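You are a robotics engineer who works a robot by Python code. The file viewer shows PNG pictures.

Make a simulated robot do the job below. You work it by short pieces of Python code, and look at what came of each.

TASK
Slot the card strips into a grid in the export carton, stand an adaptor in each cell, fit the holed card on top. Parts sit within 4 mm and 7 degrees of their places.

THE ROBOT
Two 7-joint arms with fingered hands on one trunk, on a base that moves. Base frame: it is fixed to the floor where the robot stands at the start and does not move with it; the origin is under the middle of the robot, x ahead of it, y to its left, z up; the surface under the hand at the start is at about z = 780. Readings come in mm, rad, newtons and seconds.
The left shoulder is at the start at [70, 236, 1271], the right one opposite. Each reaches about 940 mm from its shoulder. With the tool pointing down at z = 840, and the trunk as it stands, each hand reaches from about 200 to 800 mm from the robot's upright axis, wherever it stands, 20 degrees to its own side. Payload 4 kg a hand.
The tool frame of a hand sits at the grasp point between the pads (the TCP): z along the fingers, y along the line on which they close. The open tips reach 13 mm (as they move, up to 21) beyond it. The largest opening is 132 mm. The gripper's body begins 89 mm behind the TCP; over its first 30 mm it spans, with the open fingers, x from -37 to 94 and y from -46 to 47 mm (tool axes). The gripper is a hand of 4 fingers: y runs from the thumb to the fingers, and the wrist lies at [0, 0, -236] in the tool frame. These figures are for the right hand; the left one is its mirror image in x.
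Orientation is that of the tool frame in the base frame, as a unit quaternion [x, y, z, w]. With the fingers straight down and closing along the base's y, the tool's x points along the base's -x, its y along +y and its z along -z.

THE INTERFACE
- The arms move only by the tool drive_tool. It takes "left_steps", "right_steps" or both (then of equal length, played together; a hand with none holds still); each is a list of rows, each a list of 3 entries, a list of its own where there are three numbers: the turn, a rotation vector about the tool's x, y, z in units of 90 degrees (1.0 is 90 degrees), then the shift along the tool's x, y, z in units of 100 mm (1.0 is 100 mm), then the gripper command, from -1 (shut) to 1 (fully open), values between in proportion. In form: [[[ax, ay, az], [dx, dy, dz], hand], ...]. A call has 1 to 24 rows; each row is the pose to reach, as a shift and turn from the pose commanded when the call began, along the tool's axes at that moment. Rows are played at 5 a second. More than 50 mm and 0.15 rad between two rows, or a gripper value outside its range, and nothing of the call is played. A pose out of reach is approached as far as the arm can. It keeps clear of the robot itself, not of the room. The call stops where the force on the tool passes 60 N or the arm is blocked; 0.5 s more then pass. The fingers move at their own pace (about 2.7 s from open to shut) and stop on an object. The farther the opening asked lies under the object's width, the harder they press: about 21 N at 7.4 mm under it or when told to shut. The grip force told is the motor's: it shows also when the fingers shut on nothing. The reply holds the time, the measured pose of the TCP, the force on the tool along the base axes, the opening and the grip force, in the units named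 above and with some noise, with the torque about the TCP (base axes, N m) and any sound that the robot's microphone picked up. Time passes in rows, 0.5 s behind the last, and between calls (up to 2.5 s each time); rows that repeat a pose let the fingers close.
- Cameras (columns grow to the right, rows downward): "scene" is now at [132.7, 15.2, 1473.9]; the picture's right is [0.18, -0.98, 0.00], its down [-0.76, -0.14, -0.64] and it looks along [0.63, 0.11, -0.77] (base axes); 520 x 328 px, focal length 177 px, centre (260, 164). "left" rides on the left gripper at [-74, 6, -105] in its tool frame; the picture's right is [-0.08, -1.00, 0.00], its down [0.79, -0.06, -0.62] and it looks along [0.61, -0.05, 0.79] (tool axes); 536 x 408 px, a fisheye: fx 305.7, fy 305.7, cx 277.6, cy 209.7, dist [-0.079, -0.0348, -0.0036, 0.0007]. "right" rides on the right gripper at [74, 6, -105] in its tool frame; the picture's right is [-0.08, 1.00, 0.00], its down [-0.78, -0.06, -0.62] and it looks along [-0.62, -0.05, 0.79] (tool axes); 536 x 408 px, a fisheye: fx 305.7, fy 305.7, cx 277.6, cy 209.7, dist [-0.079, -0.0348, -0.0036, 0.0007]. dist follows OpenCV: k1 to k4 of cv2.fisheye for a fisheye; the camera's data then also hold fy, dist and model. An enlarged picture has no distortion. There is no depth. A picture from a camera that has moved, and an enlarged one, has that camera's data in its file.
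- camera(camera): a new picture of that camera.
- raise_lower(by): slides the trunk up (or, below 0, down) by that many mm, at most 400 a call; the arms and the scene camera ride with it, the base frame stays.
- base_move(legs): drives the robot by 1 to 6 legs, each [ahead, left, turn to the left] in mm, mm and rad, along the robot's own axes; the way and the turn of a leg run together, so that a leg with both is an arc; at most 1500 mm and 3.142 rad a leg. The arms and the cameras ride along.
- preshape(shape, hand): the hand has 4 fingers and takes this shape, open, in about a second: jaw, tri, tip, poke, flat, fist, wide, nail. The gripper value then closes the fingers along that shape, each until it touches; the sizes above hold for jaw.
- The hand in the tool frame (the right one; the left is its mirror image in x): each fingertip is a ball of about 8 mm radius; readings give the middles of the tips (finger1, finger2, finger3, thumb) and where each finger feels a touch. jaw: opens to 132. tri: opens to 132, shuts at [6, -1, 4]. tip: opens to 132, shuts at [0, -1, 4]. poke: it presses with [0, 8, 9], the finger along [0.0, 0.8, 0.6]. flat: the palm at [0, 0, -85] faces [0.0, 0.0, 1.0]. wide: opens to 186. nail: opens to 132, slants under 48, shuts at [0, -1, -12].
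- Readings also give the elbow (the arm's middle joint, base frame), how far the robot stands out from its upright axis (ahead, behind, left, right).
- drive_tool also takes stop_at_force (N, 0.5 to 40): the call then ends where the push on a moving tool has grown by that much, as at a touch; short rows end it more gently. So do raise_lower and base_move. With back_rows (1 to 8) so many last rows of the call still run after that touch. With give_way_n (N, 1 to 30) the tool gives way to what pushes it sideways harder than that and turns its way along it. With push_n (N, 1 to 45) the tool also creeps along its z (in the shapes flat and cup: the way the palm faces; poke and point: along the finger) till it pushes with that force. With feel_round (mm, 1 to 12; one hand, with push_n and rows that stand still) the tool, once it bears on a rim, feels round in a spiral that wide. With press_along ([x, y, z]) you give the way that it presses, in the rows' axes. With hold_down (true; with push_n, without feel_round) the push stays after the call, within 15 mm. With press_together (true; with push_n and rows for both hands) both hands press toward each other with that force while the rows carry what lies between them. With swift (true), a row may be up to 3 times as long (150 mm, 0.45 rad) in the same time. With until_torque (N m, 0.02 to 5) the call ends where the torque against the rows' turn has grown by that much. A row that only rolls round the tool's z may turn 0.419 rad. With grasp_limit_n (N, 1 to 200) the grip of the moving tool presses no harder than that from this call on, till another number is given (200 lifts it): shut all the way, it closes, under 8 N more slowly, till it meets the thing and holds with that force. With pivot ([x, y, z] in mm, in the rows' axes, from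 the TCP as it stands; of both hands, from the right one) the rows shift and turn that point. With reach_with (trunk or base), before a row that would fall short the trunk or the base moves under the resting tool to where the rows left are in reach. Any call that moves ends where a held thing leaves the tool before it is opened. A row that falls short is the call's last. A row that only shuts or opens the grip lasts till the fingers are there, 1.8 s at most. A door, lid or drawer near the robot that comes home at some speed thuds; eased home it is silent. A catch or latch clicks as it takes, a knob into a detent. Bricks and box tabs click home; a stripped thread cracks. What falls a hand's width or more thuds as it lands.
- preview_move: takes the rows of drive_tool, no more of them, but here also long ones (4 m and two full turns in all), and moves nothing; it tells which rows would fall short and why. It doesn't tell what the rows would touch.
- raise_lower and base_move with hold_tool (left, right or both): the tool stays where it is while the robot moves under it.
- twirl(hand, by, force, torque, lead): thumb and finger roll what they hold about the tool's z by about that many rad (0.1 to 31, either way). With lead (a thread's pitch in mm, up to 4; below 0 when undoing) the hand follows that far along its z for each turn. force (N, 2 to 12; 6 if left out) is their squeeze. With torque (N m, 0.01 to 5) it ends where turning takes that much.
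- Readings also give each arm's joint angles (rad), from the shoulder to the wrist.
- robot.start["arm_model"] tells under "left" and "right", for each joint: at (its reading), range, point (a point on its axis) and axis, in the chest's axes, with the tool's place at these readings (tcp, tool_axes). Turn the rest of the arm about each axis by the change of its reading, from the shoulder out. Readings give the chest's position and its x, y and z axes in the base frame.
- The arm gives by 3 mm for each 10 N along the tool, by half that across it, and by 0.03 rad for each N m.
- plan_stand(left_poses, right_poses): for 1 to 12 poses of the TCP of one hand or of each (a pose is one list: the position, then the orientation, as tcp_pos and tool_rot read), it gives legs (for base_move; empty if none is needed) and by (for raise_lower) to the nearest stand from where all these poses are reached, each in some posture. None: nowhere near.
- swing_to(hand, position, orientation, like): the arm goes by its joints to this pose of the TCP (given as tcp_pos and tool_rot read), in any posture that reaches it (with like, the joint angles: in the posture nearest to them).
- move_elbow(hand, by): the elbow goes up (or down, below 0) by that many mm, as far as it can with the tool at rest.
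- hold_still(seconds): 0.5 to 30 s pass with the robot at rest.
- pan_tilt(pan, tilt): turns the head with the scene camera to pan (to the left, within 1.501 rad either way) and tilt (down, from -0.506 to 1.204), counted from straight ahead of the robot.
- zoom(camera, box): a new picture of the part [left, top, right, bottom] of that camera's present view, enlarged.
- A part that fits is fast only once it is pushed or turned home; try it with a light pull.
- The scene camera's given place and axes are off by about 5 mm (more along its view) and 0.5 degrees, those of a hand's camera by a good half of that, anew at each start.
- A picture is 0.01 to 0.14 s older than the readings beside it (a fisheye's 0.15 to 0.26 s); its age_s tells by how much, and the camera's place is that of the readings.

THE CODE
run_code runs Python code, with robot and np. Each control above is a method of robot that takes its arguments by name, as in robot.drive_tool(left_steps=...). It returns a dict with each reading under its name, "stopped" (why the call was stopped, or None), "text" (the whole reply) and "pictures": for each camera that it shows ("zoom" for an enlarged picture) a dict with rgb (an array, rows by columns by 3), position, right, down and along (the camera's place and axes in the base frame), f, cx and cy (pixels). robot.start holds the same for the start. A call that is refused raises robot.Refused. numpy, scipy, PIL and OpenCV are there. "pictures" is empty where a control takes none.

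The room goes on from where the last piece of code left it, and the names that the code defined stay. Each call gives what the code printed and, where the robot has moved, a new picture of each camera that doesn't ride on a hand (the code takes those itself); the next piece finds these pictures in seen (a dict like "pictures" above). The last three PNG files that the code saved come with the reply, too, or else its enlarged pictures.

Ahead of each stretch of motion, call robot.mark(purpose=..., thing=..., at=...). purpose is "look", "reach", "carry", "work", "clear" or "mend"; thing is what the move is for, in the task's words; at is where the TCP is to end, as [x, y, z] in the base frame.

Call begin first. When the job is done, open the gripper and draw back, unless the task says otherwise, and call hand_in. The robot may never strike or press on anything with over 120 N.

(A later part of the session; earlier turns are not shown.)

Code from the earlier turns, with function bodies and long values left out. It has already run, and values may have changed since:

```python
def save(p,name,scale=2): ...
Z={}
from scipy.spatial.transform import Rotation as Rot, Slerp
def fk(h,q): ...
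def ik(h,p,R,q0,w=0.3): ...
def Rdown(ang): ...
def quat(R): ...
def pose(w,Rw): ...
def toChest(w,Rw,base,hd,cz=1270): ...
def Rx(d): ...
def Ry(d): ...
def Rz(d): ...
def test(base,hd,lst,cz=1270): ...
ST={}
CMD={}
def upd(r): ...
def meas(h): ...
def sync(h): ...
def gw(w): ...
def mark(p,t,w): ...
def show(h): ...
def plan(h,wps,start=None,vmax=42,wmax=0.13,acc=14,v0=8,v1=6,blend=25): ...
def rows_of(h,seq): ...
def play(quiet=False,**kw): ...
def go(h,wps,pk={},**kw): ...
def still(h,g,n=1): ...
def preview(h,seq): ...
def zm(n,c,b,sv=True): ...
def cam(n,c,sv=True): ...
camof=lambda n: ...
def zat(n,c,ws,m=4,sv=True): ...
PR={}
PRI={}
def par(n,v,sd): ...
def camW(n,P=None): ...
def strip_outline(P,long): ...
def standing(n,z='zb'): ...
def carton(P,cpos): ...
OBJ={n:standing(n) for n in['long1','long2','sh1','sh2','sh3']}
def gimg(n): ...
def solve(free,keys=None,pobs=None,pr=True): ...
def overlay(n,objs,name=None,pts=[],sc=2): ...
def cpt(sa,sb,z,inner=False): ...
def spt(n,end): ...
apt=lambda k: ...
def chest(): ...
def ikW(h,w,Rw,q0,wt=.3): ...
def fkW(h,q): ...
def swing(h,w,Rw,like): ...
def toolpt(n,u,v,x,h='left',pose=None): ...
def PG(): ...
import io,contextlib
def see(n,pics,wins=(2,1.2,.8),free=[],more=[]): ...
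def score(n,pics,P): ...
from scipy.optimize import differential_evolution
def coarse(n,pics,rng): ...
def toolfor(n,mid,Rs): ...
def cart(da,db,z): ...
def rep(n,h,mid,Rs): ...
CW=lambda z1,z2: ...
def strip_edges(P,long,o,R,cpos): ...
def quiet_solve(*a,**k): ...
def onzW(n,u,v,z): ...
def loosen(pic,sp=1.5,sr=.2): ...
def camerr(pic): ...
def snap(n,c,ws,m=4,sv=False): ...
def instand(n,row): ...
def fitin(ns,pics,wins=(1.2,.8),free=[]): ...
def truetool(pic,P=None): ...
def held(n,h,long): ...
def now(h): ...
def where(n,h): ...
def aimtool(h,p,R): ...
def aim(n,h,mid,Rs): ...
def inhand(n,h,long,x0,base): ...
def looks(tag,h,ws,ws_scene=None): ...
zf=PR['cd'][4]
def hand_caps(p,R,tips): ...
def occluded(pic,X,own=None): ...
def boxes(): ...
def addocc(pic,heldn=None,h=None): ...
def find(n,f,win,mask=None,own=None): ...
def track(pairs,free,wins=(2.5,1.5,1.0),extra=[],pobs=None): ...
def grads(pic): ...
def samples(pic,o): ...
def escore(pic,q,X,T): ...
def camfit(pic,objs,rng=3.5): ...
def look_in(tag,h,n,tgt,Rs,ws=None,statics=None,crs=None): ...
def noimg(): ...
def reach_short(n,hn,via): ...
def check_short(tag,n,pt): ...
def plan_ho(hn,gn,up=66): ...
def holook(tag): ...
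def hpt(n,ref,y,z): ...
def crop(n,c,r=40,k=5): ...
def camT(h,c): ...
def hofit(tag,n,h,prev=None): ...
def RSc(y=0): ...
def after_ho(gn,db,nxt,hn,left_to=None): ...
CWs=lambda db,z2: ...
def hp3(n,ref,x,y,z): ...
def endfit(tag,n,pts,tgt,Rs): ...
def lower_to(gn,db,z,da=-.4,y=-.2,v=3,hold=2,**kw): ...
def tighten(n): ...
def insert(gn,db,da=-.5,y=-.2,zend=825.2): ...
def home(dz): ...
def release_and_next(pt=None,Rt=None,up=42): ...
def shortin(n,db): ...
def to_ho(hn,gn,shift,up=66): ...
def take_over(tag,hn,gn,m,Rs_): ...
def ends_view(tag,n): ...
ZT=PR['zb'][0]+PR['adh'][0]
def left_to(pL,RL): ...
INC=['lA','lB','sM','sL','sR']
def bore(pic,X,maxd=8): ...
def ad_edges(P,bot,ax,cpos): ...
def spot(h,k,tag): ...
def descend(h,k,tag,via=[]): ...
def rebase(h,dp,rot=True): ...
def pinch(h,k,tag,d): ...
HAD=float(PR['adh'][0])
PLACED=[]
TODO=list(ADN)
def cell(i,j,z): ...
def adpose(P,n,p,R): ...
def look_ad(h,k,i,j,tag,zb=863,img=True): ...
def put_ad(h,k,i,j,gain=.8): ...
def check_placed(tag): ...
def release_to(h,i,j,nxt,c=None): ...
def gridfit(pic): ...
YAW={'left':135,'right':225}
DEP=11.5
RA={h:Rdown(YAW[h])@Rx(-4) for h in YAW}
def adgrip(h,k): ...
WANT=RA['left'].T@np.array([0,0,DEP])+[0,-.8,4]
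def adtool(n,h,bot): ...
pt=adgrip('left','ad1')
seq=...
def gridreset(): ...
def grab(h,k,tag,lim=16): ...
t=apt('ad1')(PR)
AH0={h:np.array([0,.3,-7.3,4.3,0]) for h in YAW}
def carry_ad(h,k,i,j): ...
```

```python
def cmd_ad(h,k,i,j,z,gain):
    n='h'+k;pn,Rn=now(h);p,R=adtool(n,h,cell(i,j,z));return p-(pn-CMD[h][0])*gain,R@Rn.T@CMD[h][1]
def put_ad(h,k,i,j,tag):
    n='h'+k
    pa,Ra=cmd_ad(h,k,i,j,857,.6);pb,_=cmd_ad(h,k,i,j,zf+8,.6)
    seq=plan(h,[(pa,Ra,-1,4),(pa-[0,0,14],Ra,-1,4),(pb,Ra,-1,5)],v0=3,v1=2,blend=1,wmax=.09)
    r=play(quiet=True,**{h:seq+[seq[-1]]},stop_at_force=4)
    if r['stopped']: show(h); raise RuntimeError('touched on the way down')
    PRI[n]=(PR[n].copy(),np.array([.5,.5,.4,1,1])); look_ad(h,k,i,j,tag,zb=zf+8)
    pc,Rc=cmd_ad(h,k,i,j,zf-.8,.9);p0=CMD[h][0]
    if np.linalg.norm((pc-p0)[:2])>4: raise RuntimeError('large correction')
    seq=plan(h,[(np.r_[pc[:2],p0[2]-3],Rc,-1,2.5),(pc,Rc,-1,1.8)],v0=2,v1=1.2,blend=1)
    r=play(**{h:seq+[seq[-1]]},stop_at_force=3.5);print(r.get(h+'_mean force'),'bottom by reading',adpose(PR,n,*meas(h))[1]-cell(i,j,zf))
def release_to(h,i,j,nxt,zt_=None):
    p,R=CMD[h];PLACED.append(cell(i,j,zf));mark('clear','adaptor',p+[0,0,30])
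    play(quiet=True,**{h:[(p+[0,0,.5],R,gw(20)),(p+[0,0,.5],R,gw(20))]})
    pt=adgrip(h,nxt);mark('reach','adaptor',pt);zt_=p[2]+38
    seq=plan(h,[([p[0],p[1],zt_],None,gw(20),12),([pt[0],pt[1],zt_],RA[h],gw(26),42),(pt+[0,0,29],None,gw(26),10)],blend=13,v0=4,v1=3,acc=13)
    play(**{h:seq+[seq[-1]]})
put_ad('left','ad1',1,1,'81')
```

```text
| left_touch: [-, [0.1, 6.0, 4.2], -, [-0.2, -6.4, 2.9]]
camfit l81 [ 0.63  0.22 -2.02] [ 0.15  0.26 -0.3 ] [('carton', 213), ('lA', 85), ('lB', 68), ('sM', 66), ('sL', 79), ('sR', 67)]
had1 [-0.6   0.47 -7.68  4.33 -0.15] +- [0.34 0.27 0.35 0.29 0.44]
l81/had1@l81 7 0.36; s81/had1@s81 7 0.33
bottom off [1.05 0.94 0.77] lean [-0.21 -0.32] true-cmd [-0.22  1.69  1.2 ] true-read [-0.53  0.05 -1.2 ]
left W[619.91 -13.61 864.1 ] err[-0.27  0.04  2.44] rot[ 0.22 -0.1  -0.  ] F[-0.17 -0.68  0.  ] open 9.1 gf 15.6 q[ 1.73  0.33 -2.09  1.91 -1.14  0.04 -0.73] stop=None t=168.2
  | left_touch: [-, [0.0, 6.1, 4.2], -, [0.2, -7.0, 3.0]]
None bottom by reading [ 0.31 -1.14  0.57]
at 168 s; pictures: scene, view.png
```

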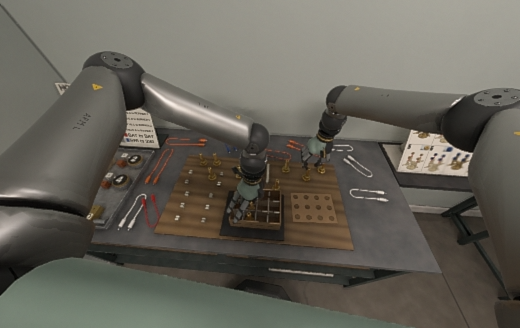

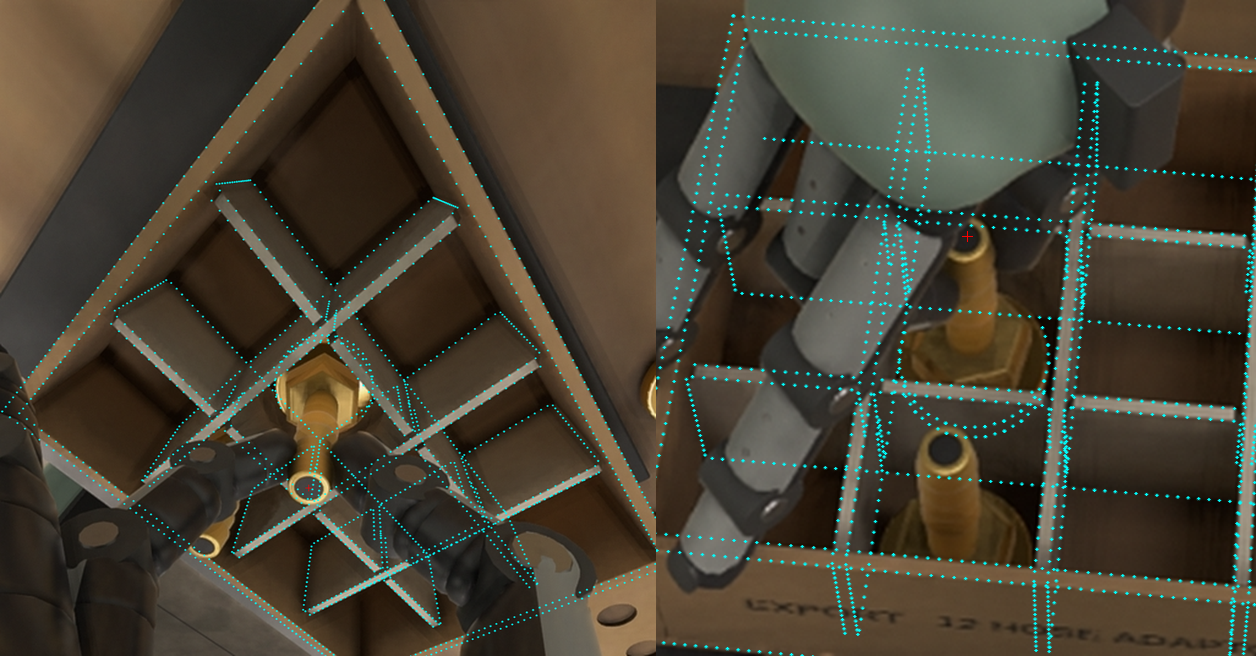

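```python
release_to('left',1,1,'ad6'); check_placed('82'); grab('left','ad6','83'); save(Z['s82'],'view.png',1)
```

```text
left W[794.13  60.13 880.  ] err[ 0.92 -1.   -0.29] rot[ 0.5   0.13 -0.14] F[ 0.49 -0.12  0.2 ] open 25.6 gf 0.0 q[ 1.76  0.32 -2.22  1.31 -1.11  0.33 -1.27] stop=None t=172.5
stem tops off their cell middles [[-1.9, -1.2], [-0.0, -0.3]]
left W[792.6   61.84 849.5 ] err[-1.89 -0.16 -1.79] rot[-0.22  0.17 -0.07] F[ 0.61 -0.87  0.  ] open 25.6 gf 0.1 q[ 1.69  0.32 -2.2   1.28 -1.1   0.29 -1.3 ] stop=None t=174.1
ad6 in tool [ 2.74  0.29 -6.99] left to correct [-2.17 -1.71 -0.46]
left W[791.61  59.92 848.8 ] err[-1.25 -0.79 -2.26] rot[-0.22  0.17 -0.07] F[-0.11 -1.31 -0.9 ] open 9.5 gf 16.1 q[ 1.69  0.32 -2.19  1.28 -1.1   0.29 -1.29] stop=None t=176.3
  | left_touch: [-, [-0.4, 5.8, 4.5], -, [-0.1, -7.6, 4.3]]
[[-23.1, 81.6, 2.1], [0.1, 10.7, 4.8], [23.2, 82.0, 2.3], [0.4, -13.7, 2.7]]
at 176 s; pictures: scene, view.png
```

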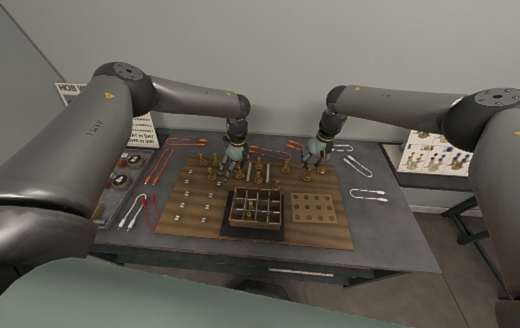

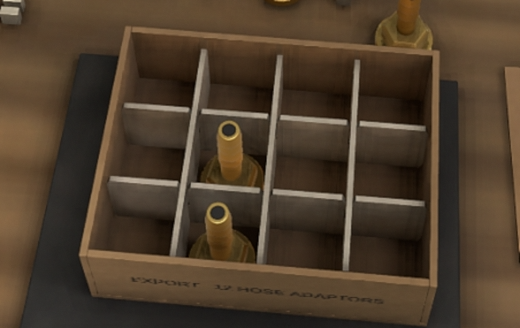

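```python
def setyaw(h,y): RA[h]=Rdown(y)@Rx(-4)
def place(h,k,i,j,tag):
    carry_ad(h,k,i,j); look_ad(h,k,i,j,tag+'a')
    b=adpose(PR,'h'+k,*now(h))[1]-cell(i,j,863)
    if np.hypot(b[0],b[1])>6 or abs(PR['h'+k][2]+7.5)>3.5: raise RuntimeError('check the hold')
    put_ad(h,k,i,j,tag+'b')
place('left','ad6',2,1,'84')
setyaw('left',112); release_to('left',2,1,'ad8'); check_placed('85'); save(Z['s85'],'view2.png',1); print(spot('left','ad8','85'))
```

```text
left W[663.25 -11.92 923.7 ] err[-2.03 -0.4  -1.9 ] rot[-0.43 -0.04 -0.07] F[-0.46 -0.61 -1.3 ] open 9.5 gf 16.1 q[ 1.81  0.37 -1.99  1.83 -1.24  0.18 -0.85] stop=None t=179.2
  | left_touch: [-, [-0.1, 5.9, 3.4], -, [-1.2, -6.8, 4.6]]
[[-22.8, 78.0, 2.8], [0.1, 10.7, 4.8], [23.6, 78.8, 3.8], [0.4, -13.7, 2.7]]
camfit l84a [ 1.02  0.58 -1.85] [ 0.04  0.12 -0.31] [('carton', 215), ('lA', 50), ('lB', 47), ('sM', 3), ('sL', 86), ('sR', 34)]
had6 [-1.51  0.18 -9.39  4.54  0.27] +- [0.3  0.23 0.18 0.22 0.28]
l84a/had6@l84a 47 0.23; s84a/had6@s84a 44 0.27
bottom off [-0.76 -0.03  0.44] lean [0.08 0.71] true-cmd [-1.9   0.02 -1.63] true-read [0.13 0.42 0.27]
  | left_touch: [-, [0.1, 5.9, 3.5], -, [0.2, -8.0, 3.9]]
camfit l84b [-0.51  2.27  0.7 ] [ 0.17  0.19 -0.07] [('carton', 159), ('lA', 95), ('lB', 86), ('sM', 40), ('sL', 44), ('sR', 63)]
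had6 [-1.55  0.08 -9.32  4.97  0.65] +- [0.34 0.27 0.35 0.29 0.41]
l84b/had6@l84b 8 0.18; s84b/had6@s84b 6 0.40
bottom off [0.11 0.6  3.3 ] lean [0.04 0.61] true-cmd [-1.16  1.42  2.39] true-read [0.23 0.92 0.83]
STOPPED stopped in row 8 (left hand): the force on the tool changed by as much as was asked; the commanded pose now lies on the row's line, as far along as the tool got
left W[665.07 -12.88 862.8 ] err[0. 0. 0.] rot[0. 0. 0.] F[ 0.27  0.24 -0.3 ] open 9.4 gf 15.6 q[ 1.71  0.31 -2.07  1.74 -1.18  0.09 -0.87] stop=stopped in row 8 (left hand): the force on the tool changed by as much as was asked; the commanded pose now lies on the row's line, as far along as the tool got t=184.3
  | left_touch: [-, [0.3, 5.7, 3.3], -, [-0.4, -6.8, 3.8]]
None bottom by reading [ 1.34 -0.72  0.88]
  | left_touch: [-, -, -, [-5.6, -27.8, 3.2]]
left W[773.76 -27.23 877.9 ] err[ 0.33  0.09 -2.39] rot[0.19 0.16 0.19] F[-0.39  0.51  0.8 ] open 27.3 gf 0.1 q[ 1.74  0.15 -2.16  1.3  -1.14  0.3  -1.51] stop=None t=188.4
stem tops off their cell middles [[1.9, -1.2], [3.8, -0.3], [4.7, -0.1]]
(array([774.3 , -27.68, 858.74]), array([-0.71, -1.73, 20.57]))
at 188 s; pictures: scene, view.png, view2.png
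```

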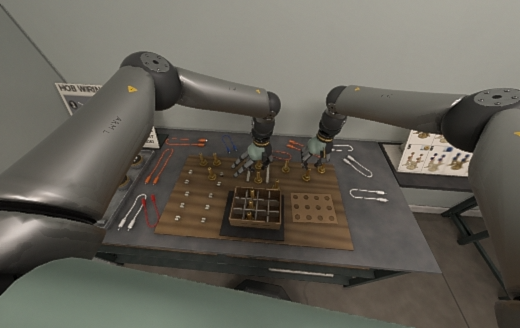

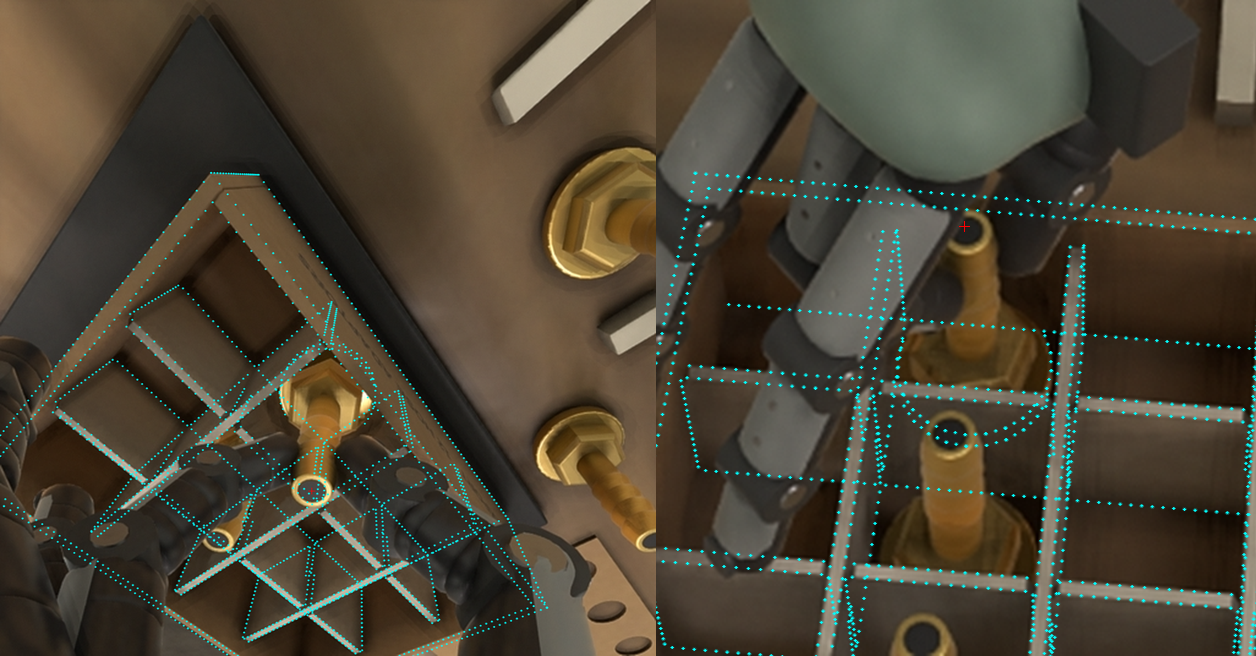

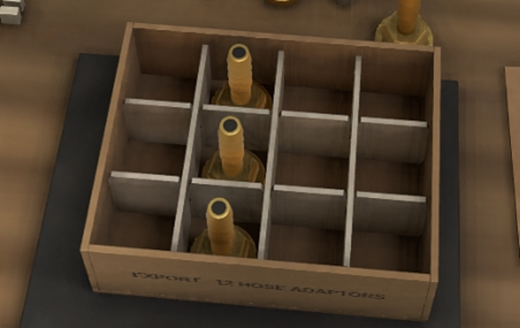

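```python
pic='s86'
snap(pic,'scene',CW(800,872)+[cart(70,100,875),cart(70,-100,875)],m=8); addocc(pic)
Z[pic]['caps']+=[(q+[3.8,0,15],q+[3.8,0,HAD],7.5) for q in PLACED]
g=Z[pic]['pg']; print(g,PR[g],PRI[g])
print({k:PR[k].round(2) for k in PR if k.startswith('pg_scene_1') and float(k.split('_')[-1])>140})
PR[g]=np.zeros(6)
OLDC=PR['carton'].copy(); OLDS={n:PR[n].copy() for n in INC}
def moved(x):
    P=dict(PR); P['carton']=OLDC+x
    for n in INC:
        s=OLDS[n].copy(); s[:2]=Rz(x[2])[:2,:2]@(s[:2]-OLDC[:2])+OLDC[:2]+x[:2]; s[2]+=x[2]; P[n]=s
    return P
SM={o:samples(pic,o) for o in ['carton']+INC}; q=camW(pic)
def sc(x):
    P=moved(x);t=0
    for o,(i,tt) in SM.items():
        if not len(i): continue
        E,_=OBJ[o](P,q['position']);d=E[i,1]-E[i,0];t+=escore(pic,q,E[i,0]+tt[:,None]*d,d/np.linalg.norm(d,axis=1)[:,None])
    return -t
s=differential_evolution(sc,[(-8,10),(-8,8),(-5,5)],popsize=20,maxiter=60,tol=.002,seed=1,polish=False);print(s.x,s.fun,sc(np.zeros(3)))
PR.update(moved(s.x)); overlay(pic,['carton']+INC)
```

```text
pg_scene_188.4 [-0.54 -0.37  0.22  0.04 -0.05  0.05] (array([0., 0., 0., 0., 0., 0.]), array([0.4 , 0.4 , 0.4 , 0.04, 0.04, 0.04]))
{'pg_scene_146.4': array([-0.42,  0.13, -0.45, -0.02, -0.01,  0.11]), 'pg_scene_150.5': array([-0.41,  0.16, -0.24, -0.02, -0.02,  0.09]), 'pg_scene_151.4': array([-0.47, -0.1 ,  0.22, -0.03,  0.03,  0.24]), 'pg_scene_163.1': array([-0.34,  0.22, -0.04, -0.03, -0.01,  0.09]), 'pg_scene_166.8': array([-0.37,  0.2 , -0.26, -0.04, -0.02,  0.08]), 'pg_scene_172.5': array([-0.41,  0.08, -0.18, -0.02, -0.01,  0.12]), 'pg_scene_179.2': array([-0.48,  0.16,  0.23, -0.02, -0.02,  0.05]), 'pg_scene_182.2': array([-0.39,  0.16, -0.29, -0.02, -0.03,  0.04]), 'pg_scene_188.4': array([-0.54, -0.37,  0.22,  0.04, -0.05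,  0.05])}
[ 3.07 -1.2   0.15] -2894.781084819441 -1989.8282812520918
at 188 s; pictures: s86_o.png
```

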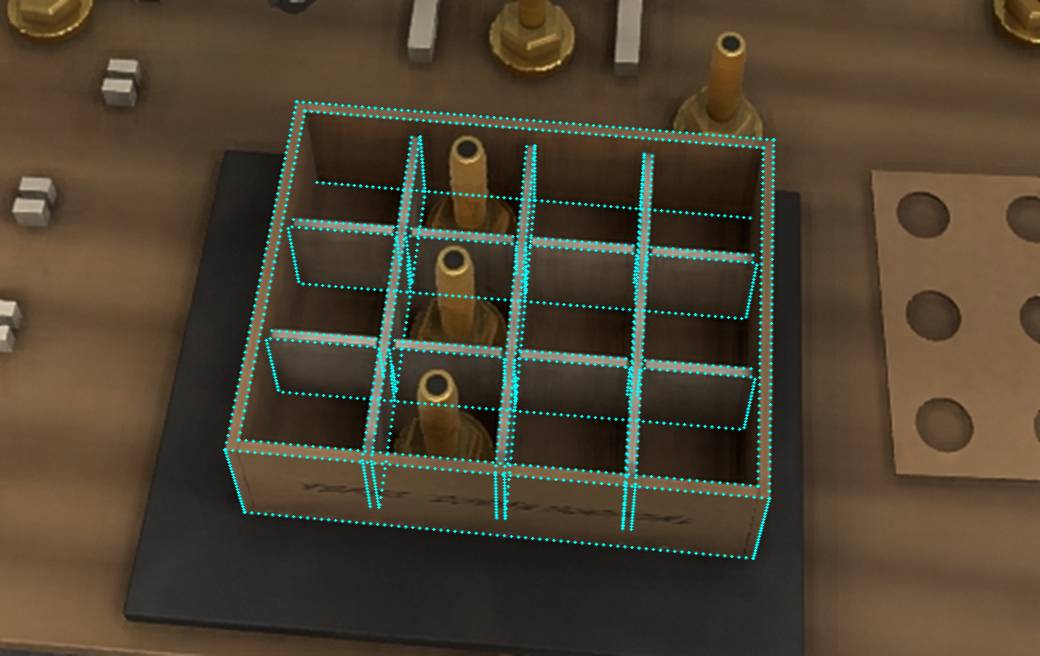

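```python
PR[g]=np.array([-.42,.15,-.1,-.02,-.02,.1])
PRI['carton']=(PR['carton'].copy(),np.array([5,5,2.]))
for n in INC: print(n,PR[n].round(2),PRI[n])
for n in INC: PRI[n]=(PR[n].copy(),np.array([.9,.9,.6,.7]))
track([(pic,o) for o in ['carton']+INC],['carton']+INC,wins=(1.5,1,.8),pobs=[])
print(PR['carton'],OLDC)
for n in INC:
    PRI[n]=(PR[n].copy(),np.array([.7,.7,.6,.7])); print(n,(Rz(-PR['carton'][2])[:2,:2]@(PR[n][:2]-PR['carton'][:2])).round(2),PR[n][2:].round(2))
PLACED[:]=[cell(i,1,zf) for i in range(3)]
check_placed('86b'); print(TODO, WANT, AH0, DEP, RA['left'])
```

```text
lA [601.01 -35.47   0.35  -0.04] (array([598.19, -33.92,   0.02,   0.24]), array([0.4, 0.4, 0.4, 0.6]))
lB [646.04 -35.38   0.32   0.11] (array([643.45, -33.96,   0.01,   0.06]), array([0.4, 0.4, 0.4, 0.6]))
sM [623.25 -35.58 -89.36   0.12] (array([620.22, -34.23, -89.74,   0.16]), array([0.4, 0.4, 0.4, 0.6]))
sL [623.22   9.79 -89.92   0.01] (array([620.43,  11.17, -90.09,   0.08]), array([0.4, 0.4, 0.4, 0.6]))
sR [623.44 -81.53 -89.62  -0.6 ] (array([620.13, -80.07, -89.98,  -0.51]), array([0.4, 0.4, 0.4, 0.6]))
carton [622.72 -34.79  -0.1 ] +- [0.07 0.07 0.07]
lA [600.8  -34.9    0.1    0.04] +- [0.18 0.22 0.11 0.26]
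lB [645.87 -34.48   0.1    0.07] +- [0.2  0.21 0.12 0.28]
sM [623.24 -34.81 -89.73   0.06] +- [0.9  0.27 0.19 0.35]
sL [623.22  10.52 -90.05  -0.14] +- [0.9  0.23 0.18 0.31]
sR [623.44 -80.91 -89.91  -0.9 ] +- [0.9  0.48 0.2  0.6 ]
s86/carton 330 0.18; s86/lA 132 0.24; s86/lB 133 0.20; s86/sM 71 0.21; s86/sL 76 0.18; s86/sR 62 0.32
[622.72 -34.79  -0.1 ] [620.29 -34.32  -0.2 ]
lA [-21.92  -0.15] [0.1  0.04]
lB [23.15  0.35] [0.1  0.07]
sM [ 0.53 -0.02] [-89.73   0.06]
sL [ 0.43 45.31] [-90.05  -0.14]
sR [  0.8  -46.12] [-89.91  -0.9 ]
stem tops off their cell middles [[-2.5, -0.1], [-0.5, -0.4], [0.5, -0.0]]
['ad3', 'ad4', 'ad5', 'ad7', 'ad8', 'ad9', 'ad10', 'ad11', 'ad12'] [ 0.    0.   -7.47] {'left': array([ 0. ,  0.3, -7.3,  4.3,  0. ]), 'right': array([ 0. ,  0.3, -7.3,  4.3,  0. ])} 11.5 [[-0.93 -0.37 -0.03]
 [-0.37  0.92  0.06]
 [ 0.    0.07 -1.  ]]
at 188 s; pictures: 463_zoom.png, 465_zoom.png, 467_zoom.png
```

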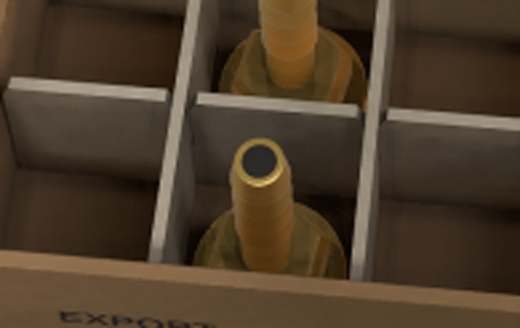

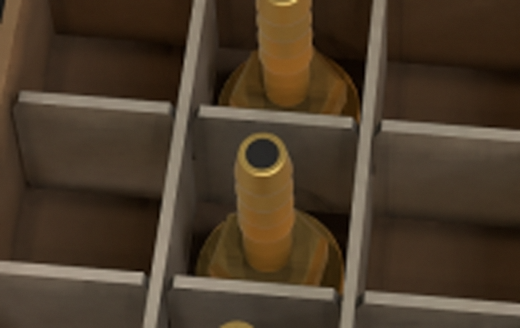

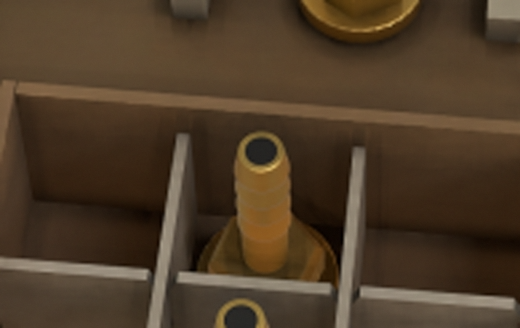

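```python
def release_to(h,i,j,nxt,w=17.5):
    p,R=CMD[h];PLACED.append(cell(i,j,zf));mark('clear','adaptor',p+[0,0,30])
    play(quiet=True,**{h:[(p+[0,0,.5],R,gw(w)),(p+[0,0,1.],R,gw(w))]}); print('open',ST[h+'_opening'] if h+'_opening' in ST else '',ST.get(h+'_touch'))
    if nxt is None: return
    pt=adgrip(h,nxt);mark('reach','adaptor',pt);zt_=p[2]+38
    seq=plan(h,[([p[0],p[1],zt_],None,gw(w),12),([pt[0],pt[1],zt_],RA[h],gw(26),42),(pt+[0,0,29],None,gw(26),10)],blend=13,v0=4,v1=3,acc=13)
    play(**{h:seq+[seq[-1]]})
print([k for k in ST if k.startswith('left')])
mark('reach','adaptor',adgrip('left','ad8'))
grab('left','ad8','87')
place('left','ad8',0,2,'88')
```

```text
['left_tcp_pos', 'left_tool_rot', 'left_wrist_force', 'left_ft_torque', 'left_opening', 'left_gripper_force', 'left_shape', 'left_fingertips', 'left_joint angles', 'left_elbow', "left joints allow a turn about the tool's z of", 'left_mean force', 'left_touch']
left W[774.64 -27.03 850.1 ] err[ 0.53  0.17 -1.19] rot[-0.01 -0.3  -0.29] F[-0.34  0.29  0.3 ] open 27.3 gf 0.0 q[ 1.68  0.14 -2.18  1.27 -1.1   0.27 -1.52] stop=None t=189.9
ad8 in tool [ 1.93 -0.35 -7.38] left to correct [-1.66 -1.04 -0.12]
left W[772.51 -28.99 851.1 ] err[-0.35 -1.   -0.13] rot[-0.01 -0.3  -0.29] F[-0.66  0.26 -0.8 ] open 10.7 gf 16.3 q[ 1.69  0.14 -2.18  1.27 -1.1   0.27 -1.52] stop=None t=192.0
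  | left_touch: [-, [0.0, 7.8, 3.1], -, [0.3, -6.1, 3.1]]
[[-23.2, 86.6, -1.6], [0.1, 13.0, 3.9], [22.3, 88.5, -1.7], [0.3, -12.0, 2.9]]
left W[576.18 -58.32 925.6 ] err[-1.66 -0.66 -0.  ] rot[-0.3  -0.12 -0.39] F[ 0.68 -0.99 -1.4 ] open 10.7 gf 16.0 q[ 1.83  0.25 -1.97  2.04 -1.19  0.13 -0.53] stop=None t=195.7
  | left_touch: [-, [-0.9, 8.0, 3.9], -, [1.5, -5.6, 2.8]]
[[-22.8, 77.4, 4.8], [0.1, 13.0, 3.9], [22.9, 82.4, 2.1], [0.3, -12.0, 2.9]]
camfit l88a [-0.07  1.67 -0.87] [-0.03  0.06 -0.03] [('carton', 82), ('lA', 115), ('lB', 86), ('sM', 106), ('sL', 68), ('sR', 74)]
had8 [ 0.59  1.5  -7.54  4.56  0.49] +- [0.32 0.23 0.22 0.22 0.29]
l88a/had8@l88a 47 0.35; s88a/had8@s88a 35 0.23
bottom off [-1.89  0.05  1.5 ] lean [0.05 0.81] true-cmd [-0.73  0.55  1.17] true-read [0.93 1.21 1.17]
  | left_touch: [-, [-0.1, 7.5, 4.2], -, [1.8, -5.5, 3.0]]
camfit l88b [ 1.    0.99 -1.11] [-0.01  0.2  -0.04] [('carton', 80), ('lA', 99), ('lB', 85), ('sM', 104), ('sL', 70), ('sR', 70)]
had8 [ 0.45  1.16 -7.38  5.07  0.53] +- [0.34 0.27 0.34 0.29 0.43]
l88b/had8@l88b 8 0.28; s88b/had8@s88b 6 0.19
bottom off [-0.45  1.15 -1.  ] lean [0.25 0.1 ] true-cmd [-1.    1.72 -0.12] true-read [-0.38  2.51  0.38]
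STOPPED stopped in row 5 (left hand): the force on the tool changed by as much as was asked; the commanded pose now lies on the row's line, as far along as the tool got
left W[578.32 -59.25 863.9 ] err[0. 0. 0.] rot[0. 0. 0.] F[ 0.7  -0.07 -0.8 ] open 10.8 gf 16.0 q[ 1.71  0.19 -2.05  1.94 -1.15  0.02 -0.56] stop=stopped in row 5 (left hand): the force on the tool changed by as much as was asked; the commanded pose now lies on the row's line, as far along as the tool got t=200.5
  | left_touch: [-, [0.6, 7.7, 4.1], -, [1.2, -6.0, 2.9]]
None bottom by reading [ 0.28 -1.43  0.11]
at 201 s; pictures: scene, view.png
```

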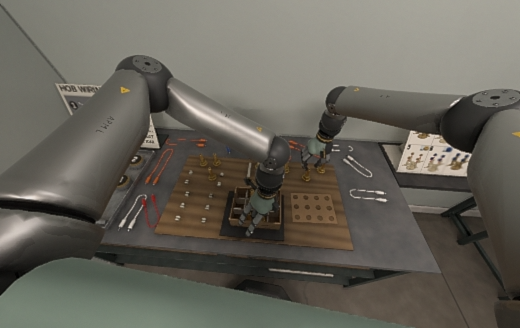

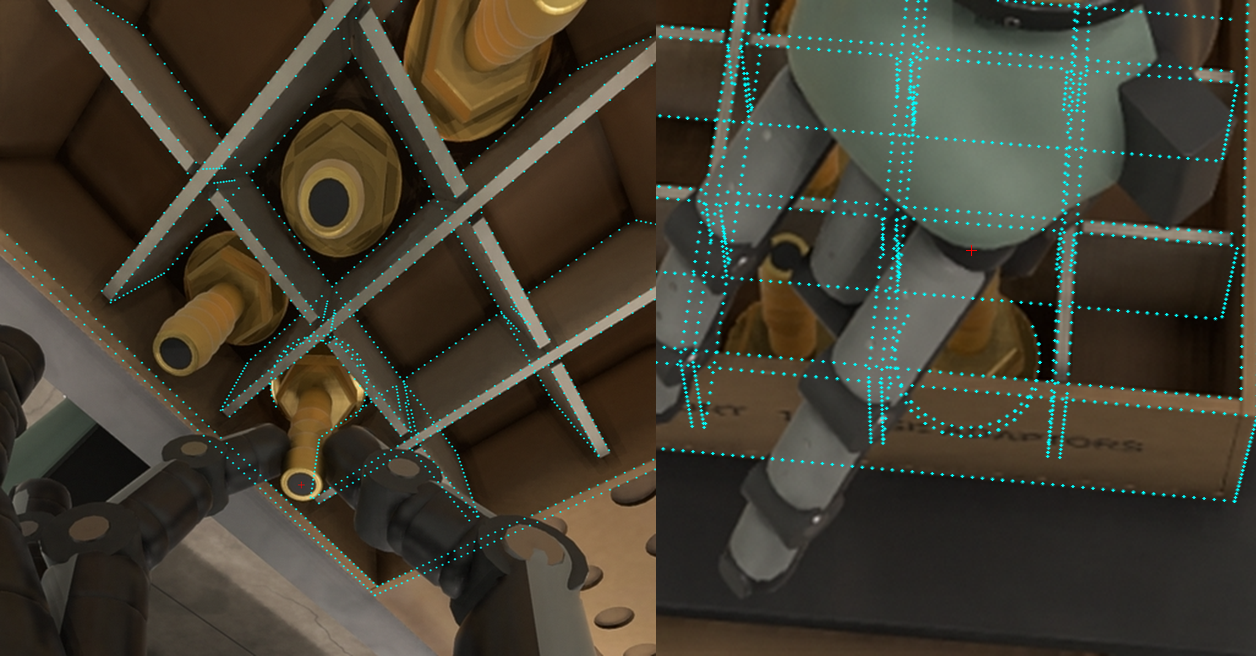

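```python
setyaw('left',135)
release_to('left',0,2,'ad7')
check_placed('89')
grab('left','ad7','90')
place('left','ad7',1,2,'91')
```

```text
open 17.6 [None, [0.6, 7.7, 4.1], None, [1.2, -6.0, 2.9]]
left W[853.05 -23.71 881.5 ] err[-1.74 -0.43  1.21] rot[ 0.13 -0.22  0.17] F[-0.43 -0.92 -0.1 ] open 23.5 gf 0.0 q[ 1.65 -0.06 -2.31  0.73 -1.16  0.6  -1.41] stop=None t=205.5
stem tops off their cell middles [[-2.3, -0.1], [-0.3, -0.4], [0.7, -0.0], [0.3, -0.2]]
left W[852.12 -25.85 850.6 ] err[-0.66 -0.52 -0.69] rot[ 0.24 -0.19  0.17] F[ 0.27 -0.17 -0.4 ] open 23.5 gf 0.1 q[ 1.59 -0.08 -2.34  0.67 -1.12  0.59 -1.4 ] stop=None t=207.6
ad7 in tool [-0.8   1.44 -7.77] left to correct [-0.44  1.56  0.4 ]
left W[851.8  -25.05 848.8 ] err[-0.65 -0.89 -2.69] rot[ 0.13 -0.22  0.17] F[ 0.8 -0.5  0.8] open 8.5 gf 15.5 q[ 1.59 -0.08 -2.34  0.68 -1.12  0.59 -1.4 ] stop=None t=209.7
  | left_touch: [-, [-1.1, 6.2, 5.1], -, [-0.5, -7.1, 5.2]]
[[-22.9, 85.0, 0.8], [-0.3, 10.5, 4.9], [23.3, 81.2, 3.4], [0.6, -13.9, 3.5]]
left W[626.07 -58.44 923.5 ] err[ 3.12 -0.82 -2.1 ] rot[-0.13  0.15  0.13] F[1.07 0.15 0.4 ] open 8.5 gf 15.9 q[ 1.81  0.25 -1.98  1.87 -1.22  0.17 -0.68] stop=None t=214.0
  | left_touch: [-, [-1.1, 6.1, 5.4], -, [-1.6, -7.3, 3.5]]
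[[-22.8, 77.6, 4.6], [-0.3, 10.5, 4.9], [23.0, 78.6, 3.8], [0.6, -13.9, 3.5]]
camfit l91a [ 0.98  2.32 -0.13] [-0.14  0.02 -0.1 ] [('carton', 152), ('lA', 65), ('lB', 115), ('sM', 92), ('sL', 93), ('sR', 48)]
had7 [-0.44  0.16 -6.69  5.23 -0.64] +- [0.31 0.23 0.23 0.22 0.3 ]
l91a/had7@l91a 47 0.42; s91a/had7@s91a 29 0.17
bottom off [ 3.47  0.42 -0.99] lean [-0.85  0.48] true-cmd [ 1.92  0.82 -0.38] true-read [-1.2   1.63  1.73]
  | left_touch: [-, [-1.0, 6.1, 5.5], -, [-1.3, -8.0, 3.8]]
camfit l91b [-0.16  1.88  1.85] [-0.08  0.23  0.02] [('carton', 139), ('lA', 83), ('lB', 108), ('sM', 85), ('sL', 83), ('sR', 66)]
had7 [-0.18  0.09 -6.76  5.27  0.02] +- [0.34 0.27 0.34 0.28 0.38]
l91b/had7@l91b 11 0.23; s91b/had7@s91b 6 0.36
bottom off [-1.61  0.81  2.58] lean [0.2  0.43] true-cmd [-0.04  2.06  2.28] true-read [-0.05  3.23  3.58]
STOPPED stopped in row 7 (left hand): the force on the tool changed by as much as was asked; the commanded pose now lies on the row's line, as far along as the tool got
left W[622.85 -58.58 862.5 ] err[0. 0. 0.] rot[0. 0. 0.] F[ 0.1  -0.85 -0.6 ] open 8.4 gf 15.7 q[ 1.69  0.2  -2.05  1.78 -1.16  0.09 -0.72] stop=stopped in row 7 (left hand): the force on the tool changed by as much as was asked; the commanded pose now lies on the row's line, as far along as the tool got t=218.9
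  | left_touch: [-, [-0.9, 6.0, 3.3], -, [-0.9, -6.7, 3.7]]
None bottom by reading [ 0.05 -0.93 -2.  ]
at 219 s; pictures: scene, view.png
```

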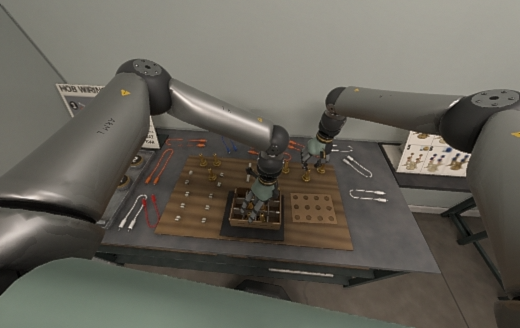

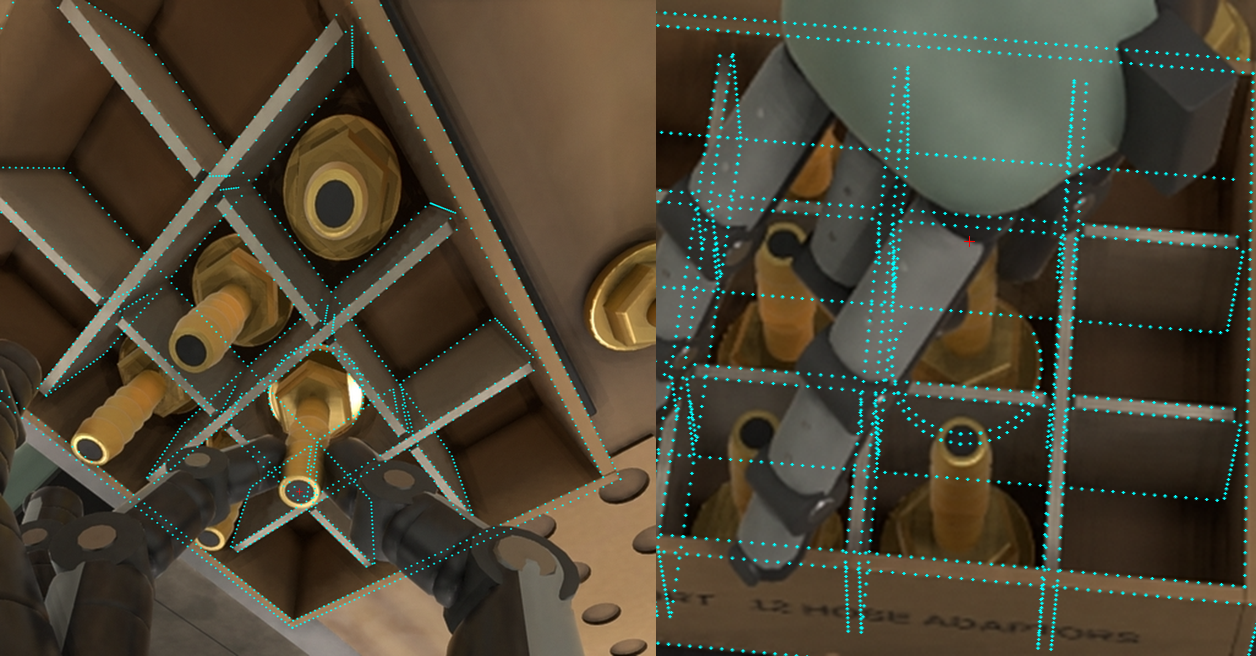

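```python
release_to('left',1,2,'ad3')
check_placed('92')
grab('left','ad3','93')
place('left','ad3',0,0,'94')
```

```text
open 17.5 [None, [-0.9, 6.0, 3.3], None, [-0.9, -6.7, 3.7]]
left W[774.42 187.83 879.3 ] err[ 2.95  0.58 -0.99] rot[-0.12 -0.17  0.02] F[-0.1   0.85 -1.1 ] open 25.6 gf 0.0 q[ 1.77  0.65 -2.2   1.47 -1.14  0.21 -1.46] stop=None t=224.4
stem tops off their cell middles [[-2.3, -0.1], [-0.4, -0.4], [0.6, -0.0], [0.2, -0.2], [2.1, 1.1]]
left W[772.93 184.69 852.2 ] err[ 1.76 -0.89  0.91] rot[-0.12 -0.17  0.02] F[-0.14 -0.58 -0.1 ] open 25.6 gf 0.0 q[ 1.72  0.62 -2.21  1.44 -1.1   0.19 -1.46] stop=None t=225.9
ad3 in tool [ 1.69  1.9  -4.3 ] left to correct [-2.69  0.3  -3.04]
left W[769.68 184.46 850.4 ] err[ 0.52 -1.35  0.63] rot[-0.12 -0.17  0.02] F[-0.02 -0.1   0.4 ] open 8.2 gf 15.6 q[ 1.72  0.63 -2.21  1.45 -1.1   0.18 -1.45] stop=None t=227.9
  | left_touch: [-, [-1.2, 4.5, 5.3], -, [0.2, -8.1, 3.0]]
[[-23.0, 88.5, -1.5], [-0.3, 9.2, 5.1], [22.4, 89.2, -1.4], [0.1, -14.1, 3.3]]
left W[578.25  30.82 925.7 ] err[ 0.57 -2.34  0.1 ] rot[0.01 0.08 0.02] F[ 0.36 -0.19 -1.  ] open 8.1 gf 16.6 q[ 1.87  0.5  -2.05  2.19 -1.2   0.09 -0.64] stop=None t=231.7
  | left_touch: [-, [-0.8, 4.9, 3.9], -, [-1.0, -8.2, 2.5]]
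[[-22.7, 83.4, 2.0], [-0.3, 9.2, 5.1], [22.2, 84.7, 1.6], [0.1, -14.1, 3.3]]
camfit l94a [-0.99  1.55 -1.76] [ 0.03  0.09 -0.06] [('carton', 127), ('lA', 87), ('lB', 62), ('sM', 47), ('sL', 65), ('sR', 21)]
had3 [-2.66 -0.72 -8.06  3.91  0.6 ] +- [0.29 0.23 0.2  0.22 0.28]
l94a/had3@l94a 46 0.23; s94a/had3@s94a 43 0.21
bottom off [ 2.26 -0.45  1.37] lean [0.85 0.07] true-cmd [ 0.7  -1.55  0.68] true-read [0.13 0.79 0.58]
  | left_touch: [-, [-0.7, 5.0, 5.6], -, [-0.7, -7.9, 2.7]]
camfit l94b [ 1.18  1.41 -0.95] [-0.03  0.29 -0.1 ] [('carton', 183), ('lA', 39), ('lB', 82), ('sM', 30), ('sL', 76), ('sR', 15)]
had3 [-2.7  -0.71 -7.95  4.27  0.82] +- [0.34 0.27 0.36 0.3  0.5 ]
l94b/had3@l94b 10 0.37; s94b/had3@s94b 5 0.90
bottom off [0.01 0.89 1.06] lean [-0.15  0.42] true-cmd [0.12 0.18 1.58] true-read [-0.23  0.27  0.49]
left W[574.74  29.93 863.2 ] err[-0.2  -1.66  2.1 ] rot[ 0.36 -0.06 -0.08] F[1.33 0.4  0.9 ] open 8.2 gf 16.1 q[ 1.73  0.44 -2.13  2.12 -1.14 -0.07 -0.66] stop=None t=236.5
  | left_touch: [-, [-0.2, 5.5, 5.0], -, [-1.7, -8.2, 2.4]]
None bottom by reading [-0.13 -1.51 -0.11]
at 237 s; pictures: scene, view.png
```

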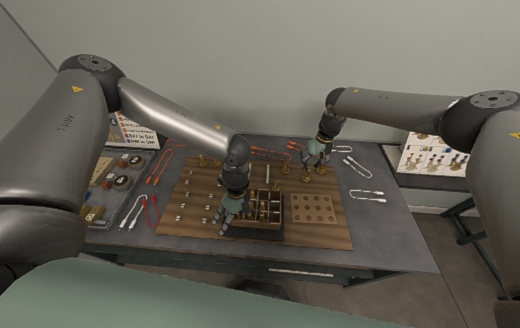

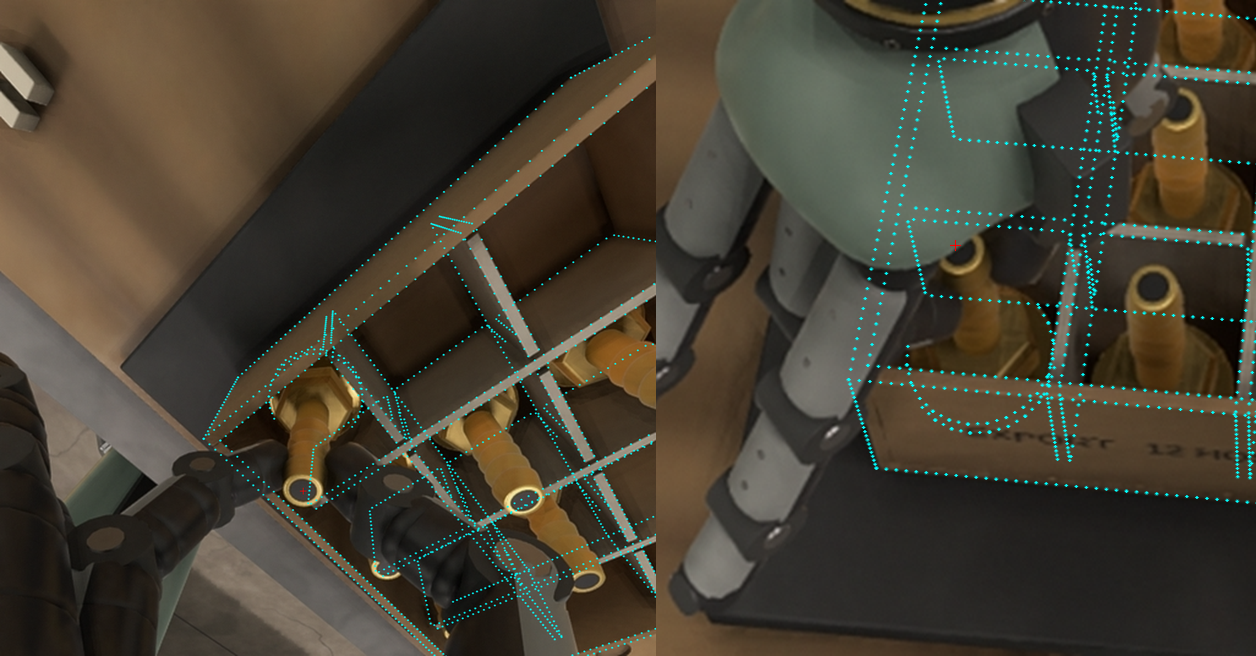

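```python
release_to('left',0,0,'ad4')
check_placed('95')
grab('left','ad4','96')
place('left','ad4',1,0,'97')
```

```text
| left_touch: [-, [5.3, 21.0, 9.1], -, -]
open 17.6 [None, [5.3, 21.0, 9.1], None, None]
left W[851.66 251.76 880.1 ] err[ 1.43 -1.34 -0.19] rot[ 0.11  0.26 -0.23] F[-0.61  0.87  0.  ] open 26.4 gf 0.0 q[ 1.68  0.52 -2.25  0.96 -1.17  0.41 -1.79] stop=None t=241.9
stem tops off their cell middles [[-2.4, -0.1], [-0.4, -0.4], [0.6, 0.0], [0.2, -0.3], [2.1, 1.1], [-0.7, -0.2]]
left W[852.66 250.79 853.6 ] err[-0.82 -0.53  2.31] rot[ 0.05 -0.35 -0.14] F[-0.54  0.34 -0.2 ] open 26.4 gf 0.1 q[ 1.61  0.51 -2.2   0.91 -1.15  0.37 -1.81] stop=None t=243.9
ad4 in tool [ 1.63  2.47 -6.5 ] left to correct [-2.94  0.63 -0.8 ]
left W[849.39 253.03 851.6 ] err[-1.88  1.23  0.71] rot[ 0.05 -0.35 -0.14] F[-0.76  0.7   0.2 ] open 8.6 gf 15.7 q[ 1.62  0.52 -2.2   0.93 -1.15  0.36 -1.8 ] stop=None t=246.0
  | left_touch: [-, [0.5, 5.4, 4.1], -, [0.3, -9.3, 3.9]]
[[-23.5, 87.4, -0.7], [0.4, 10.2, 5.2], [22.2, 87.3, -0.9], [0.6, -13.9, 3.0]]
left W[621.31  33.09 926.7 ] err[-1.43  0.31  1.1 ] rot[-0.15 -0.2  -0.24] F[-0.71  0.89 -1.4 ] open 8.6 gf 16.7 q[ 1.84  0.51 -2.02  2.05 -1.24  0.11 -0.78] stop=None t=250.5
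  | left_touch: [-, [-0.4, 5.4, 4.0], -, [0.2, -8.3, 3.4]]
[[-22.9, 79.2, 3.7], [0.4, 10.2, 5.2], [23.2, 77.9, 3.6], [0.6, -13.9, 3.0]]
camfit l97a [-1.56 -0.9  -0.41] [ 0.04  0.03 -0.08] [('carton', 188), ('lA', 2), ('lB', 91), ('sM', 46), ('sL', 44), ('sR', 36)]
had4 [-2.38 -0.58 -9.57  4.34  1.12] +- [0.29 0.22 0.19 0.22 0.28]
l97a/had4@l97a 42 0.45; s97a/had4@s97a 49 0.39
bottom off [0.45 0.1  4.01] lean [0.76 0.89] true-cmd [-1.04  0.36  1.8 ] true-read [0.39 0.05 0.71]
  | left_touch: [-, [-0.6, 5.0, 4.2], -, [-0.5, -7.6, 4.4]]
camfit l97b [0.67 0.27 1.58] [ 0.12  0.12 -0.13] [('carton', 204), ('lA', 49), ('lB', 39), ('sM', 42), ('sL', 68), ('sR', 37)]
had4 [-2.51 -0.67 -9.48  5.17  1.62] +- [0.34 0.27 0.36 0.3  0.45]
l97b/had4@l97b 9 0.39; s97b/had4@s97b 4 0.57
bottom off [ 1.47 -0.44  1.77] lean [-0.1   0.68] true-cmd [0.54 0.55 2.95] true-read [0.76 0.35 2.06]
STOPPED stopped in row 5 (left hand): the force on the tool changed by as much as was asked; the commanded pose now lies on the row's line, as far along as the tool got
left W[618.63  31.38 864.6 ] err[0. 0. 0.] rot[0. 0. 0.] F[ 1.12 -0.48  0.3 ] open 8.6 gf 16.1 q[ 1.71  0.45 -2.08  1.98 -1.19 -0.02 -0.79] stop=stopped in row 5 (left hand): the force on the tool changed by as much as was asked; the commanded pose now lies on the row's line, as far along as the tool got t=255.1
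  | left_touch: [-, [-0.1, 4.8, 3.5], -, [0.1, -8.3, 3.6]]
None bottom by reading [-1.33 -0.99  2.82]
at 255 s; pictures: scene, view.png
```

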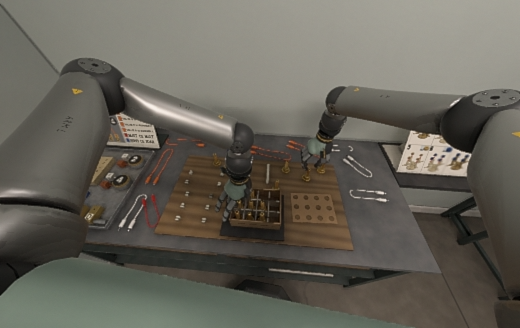

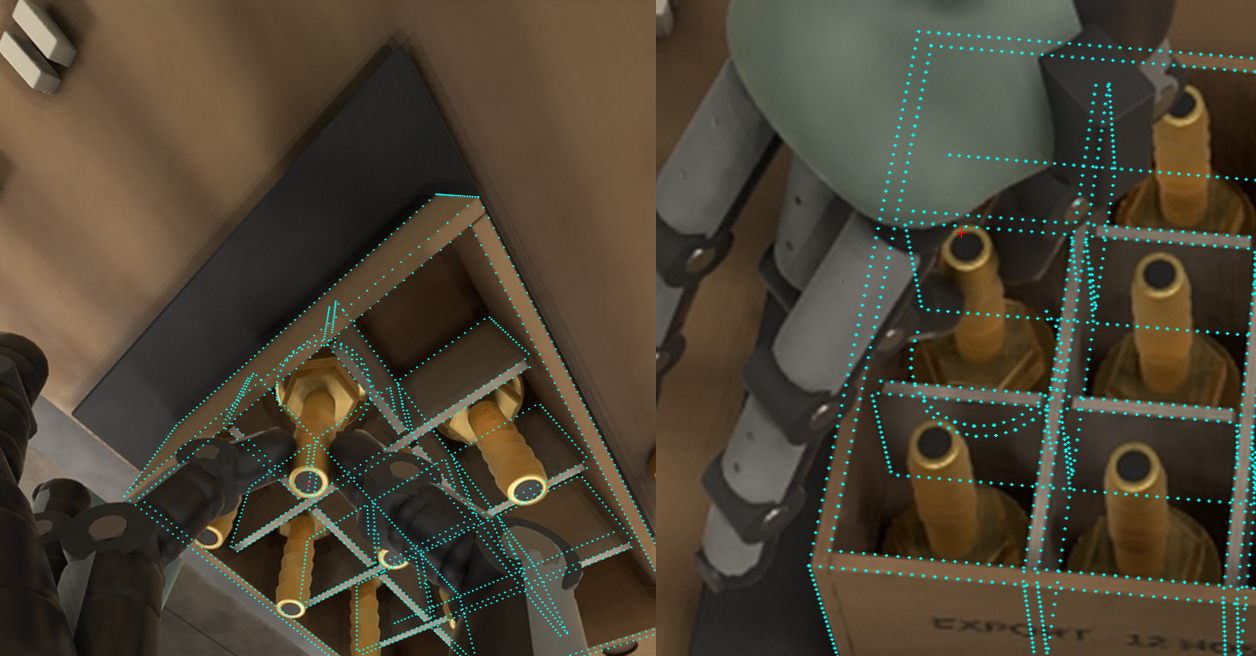

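```python
look_ad('left','ad4',1,0,'98',zb=zf); print(meas('left')[0], ST['left_wrist_force'])
```

```text
camfit l98 [ 1.23  0.46 -0.16] [ 0.08  0.11 -0.08] [('carton', 215), ('lA', 45), ('lB', 37), ('sM', 39), ('sL', 74), ('sR', 35)]
had4 [-2.43 -0.62 -9.53  4.81  0.82] +- [0.36 0.28 0.36 0.31 0.62]
l98/had4@l98 7 0.20; s98/had4@s98 3 0.29
bottom off [0.25 1.6  2.3 ] lean [-0.52 -0.7 ] true-cmd [ 1.39  1.51 -0.58] true-read [ 1.39  1.51 -0.58]
[618.63  31.38 864.6 ] [1.2, -0.2, 0.3]
at 255 s; pictures: view.png
```

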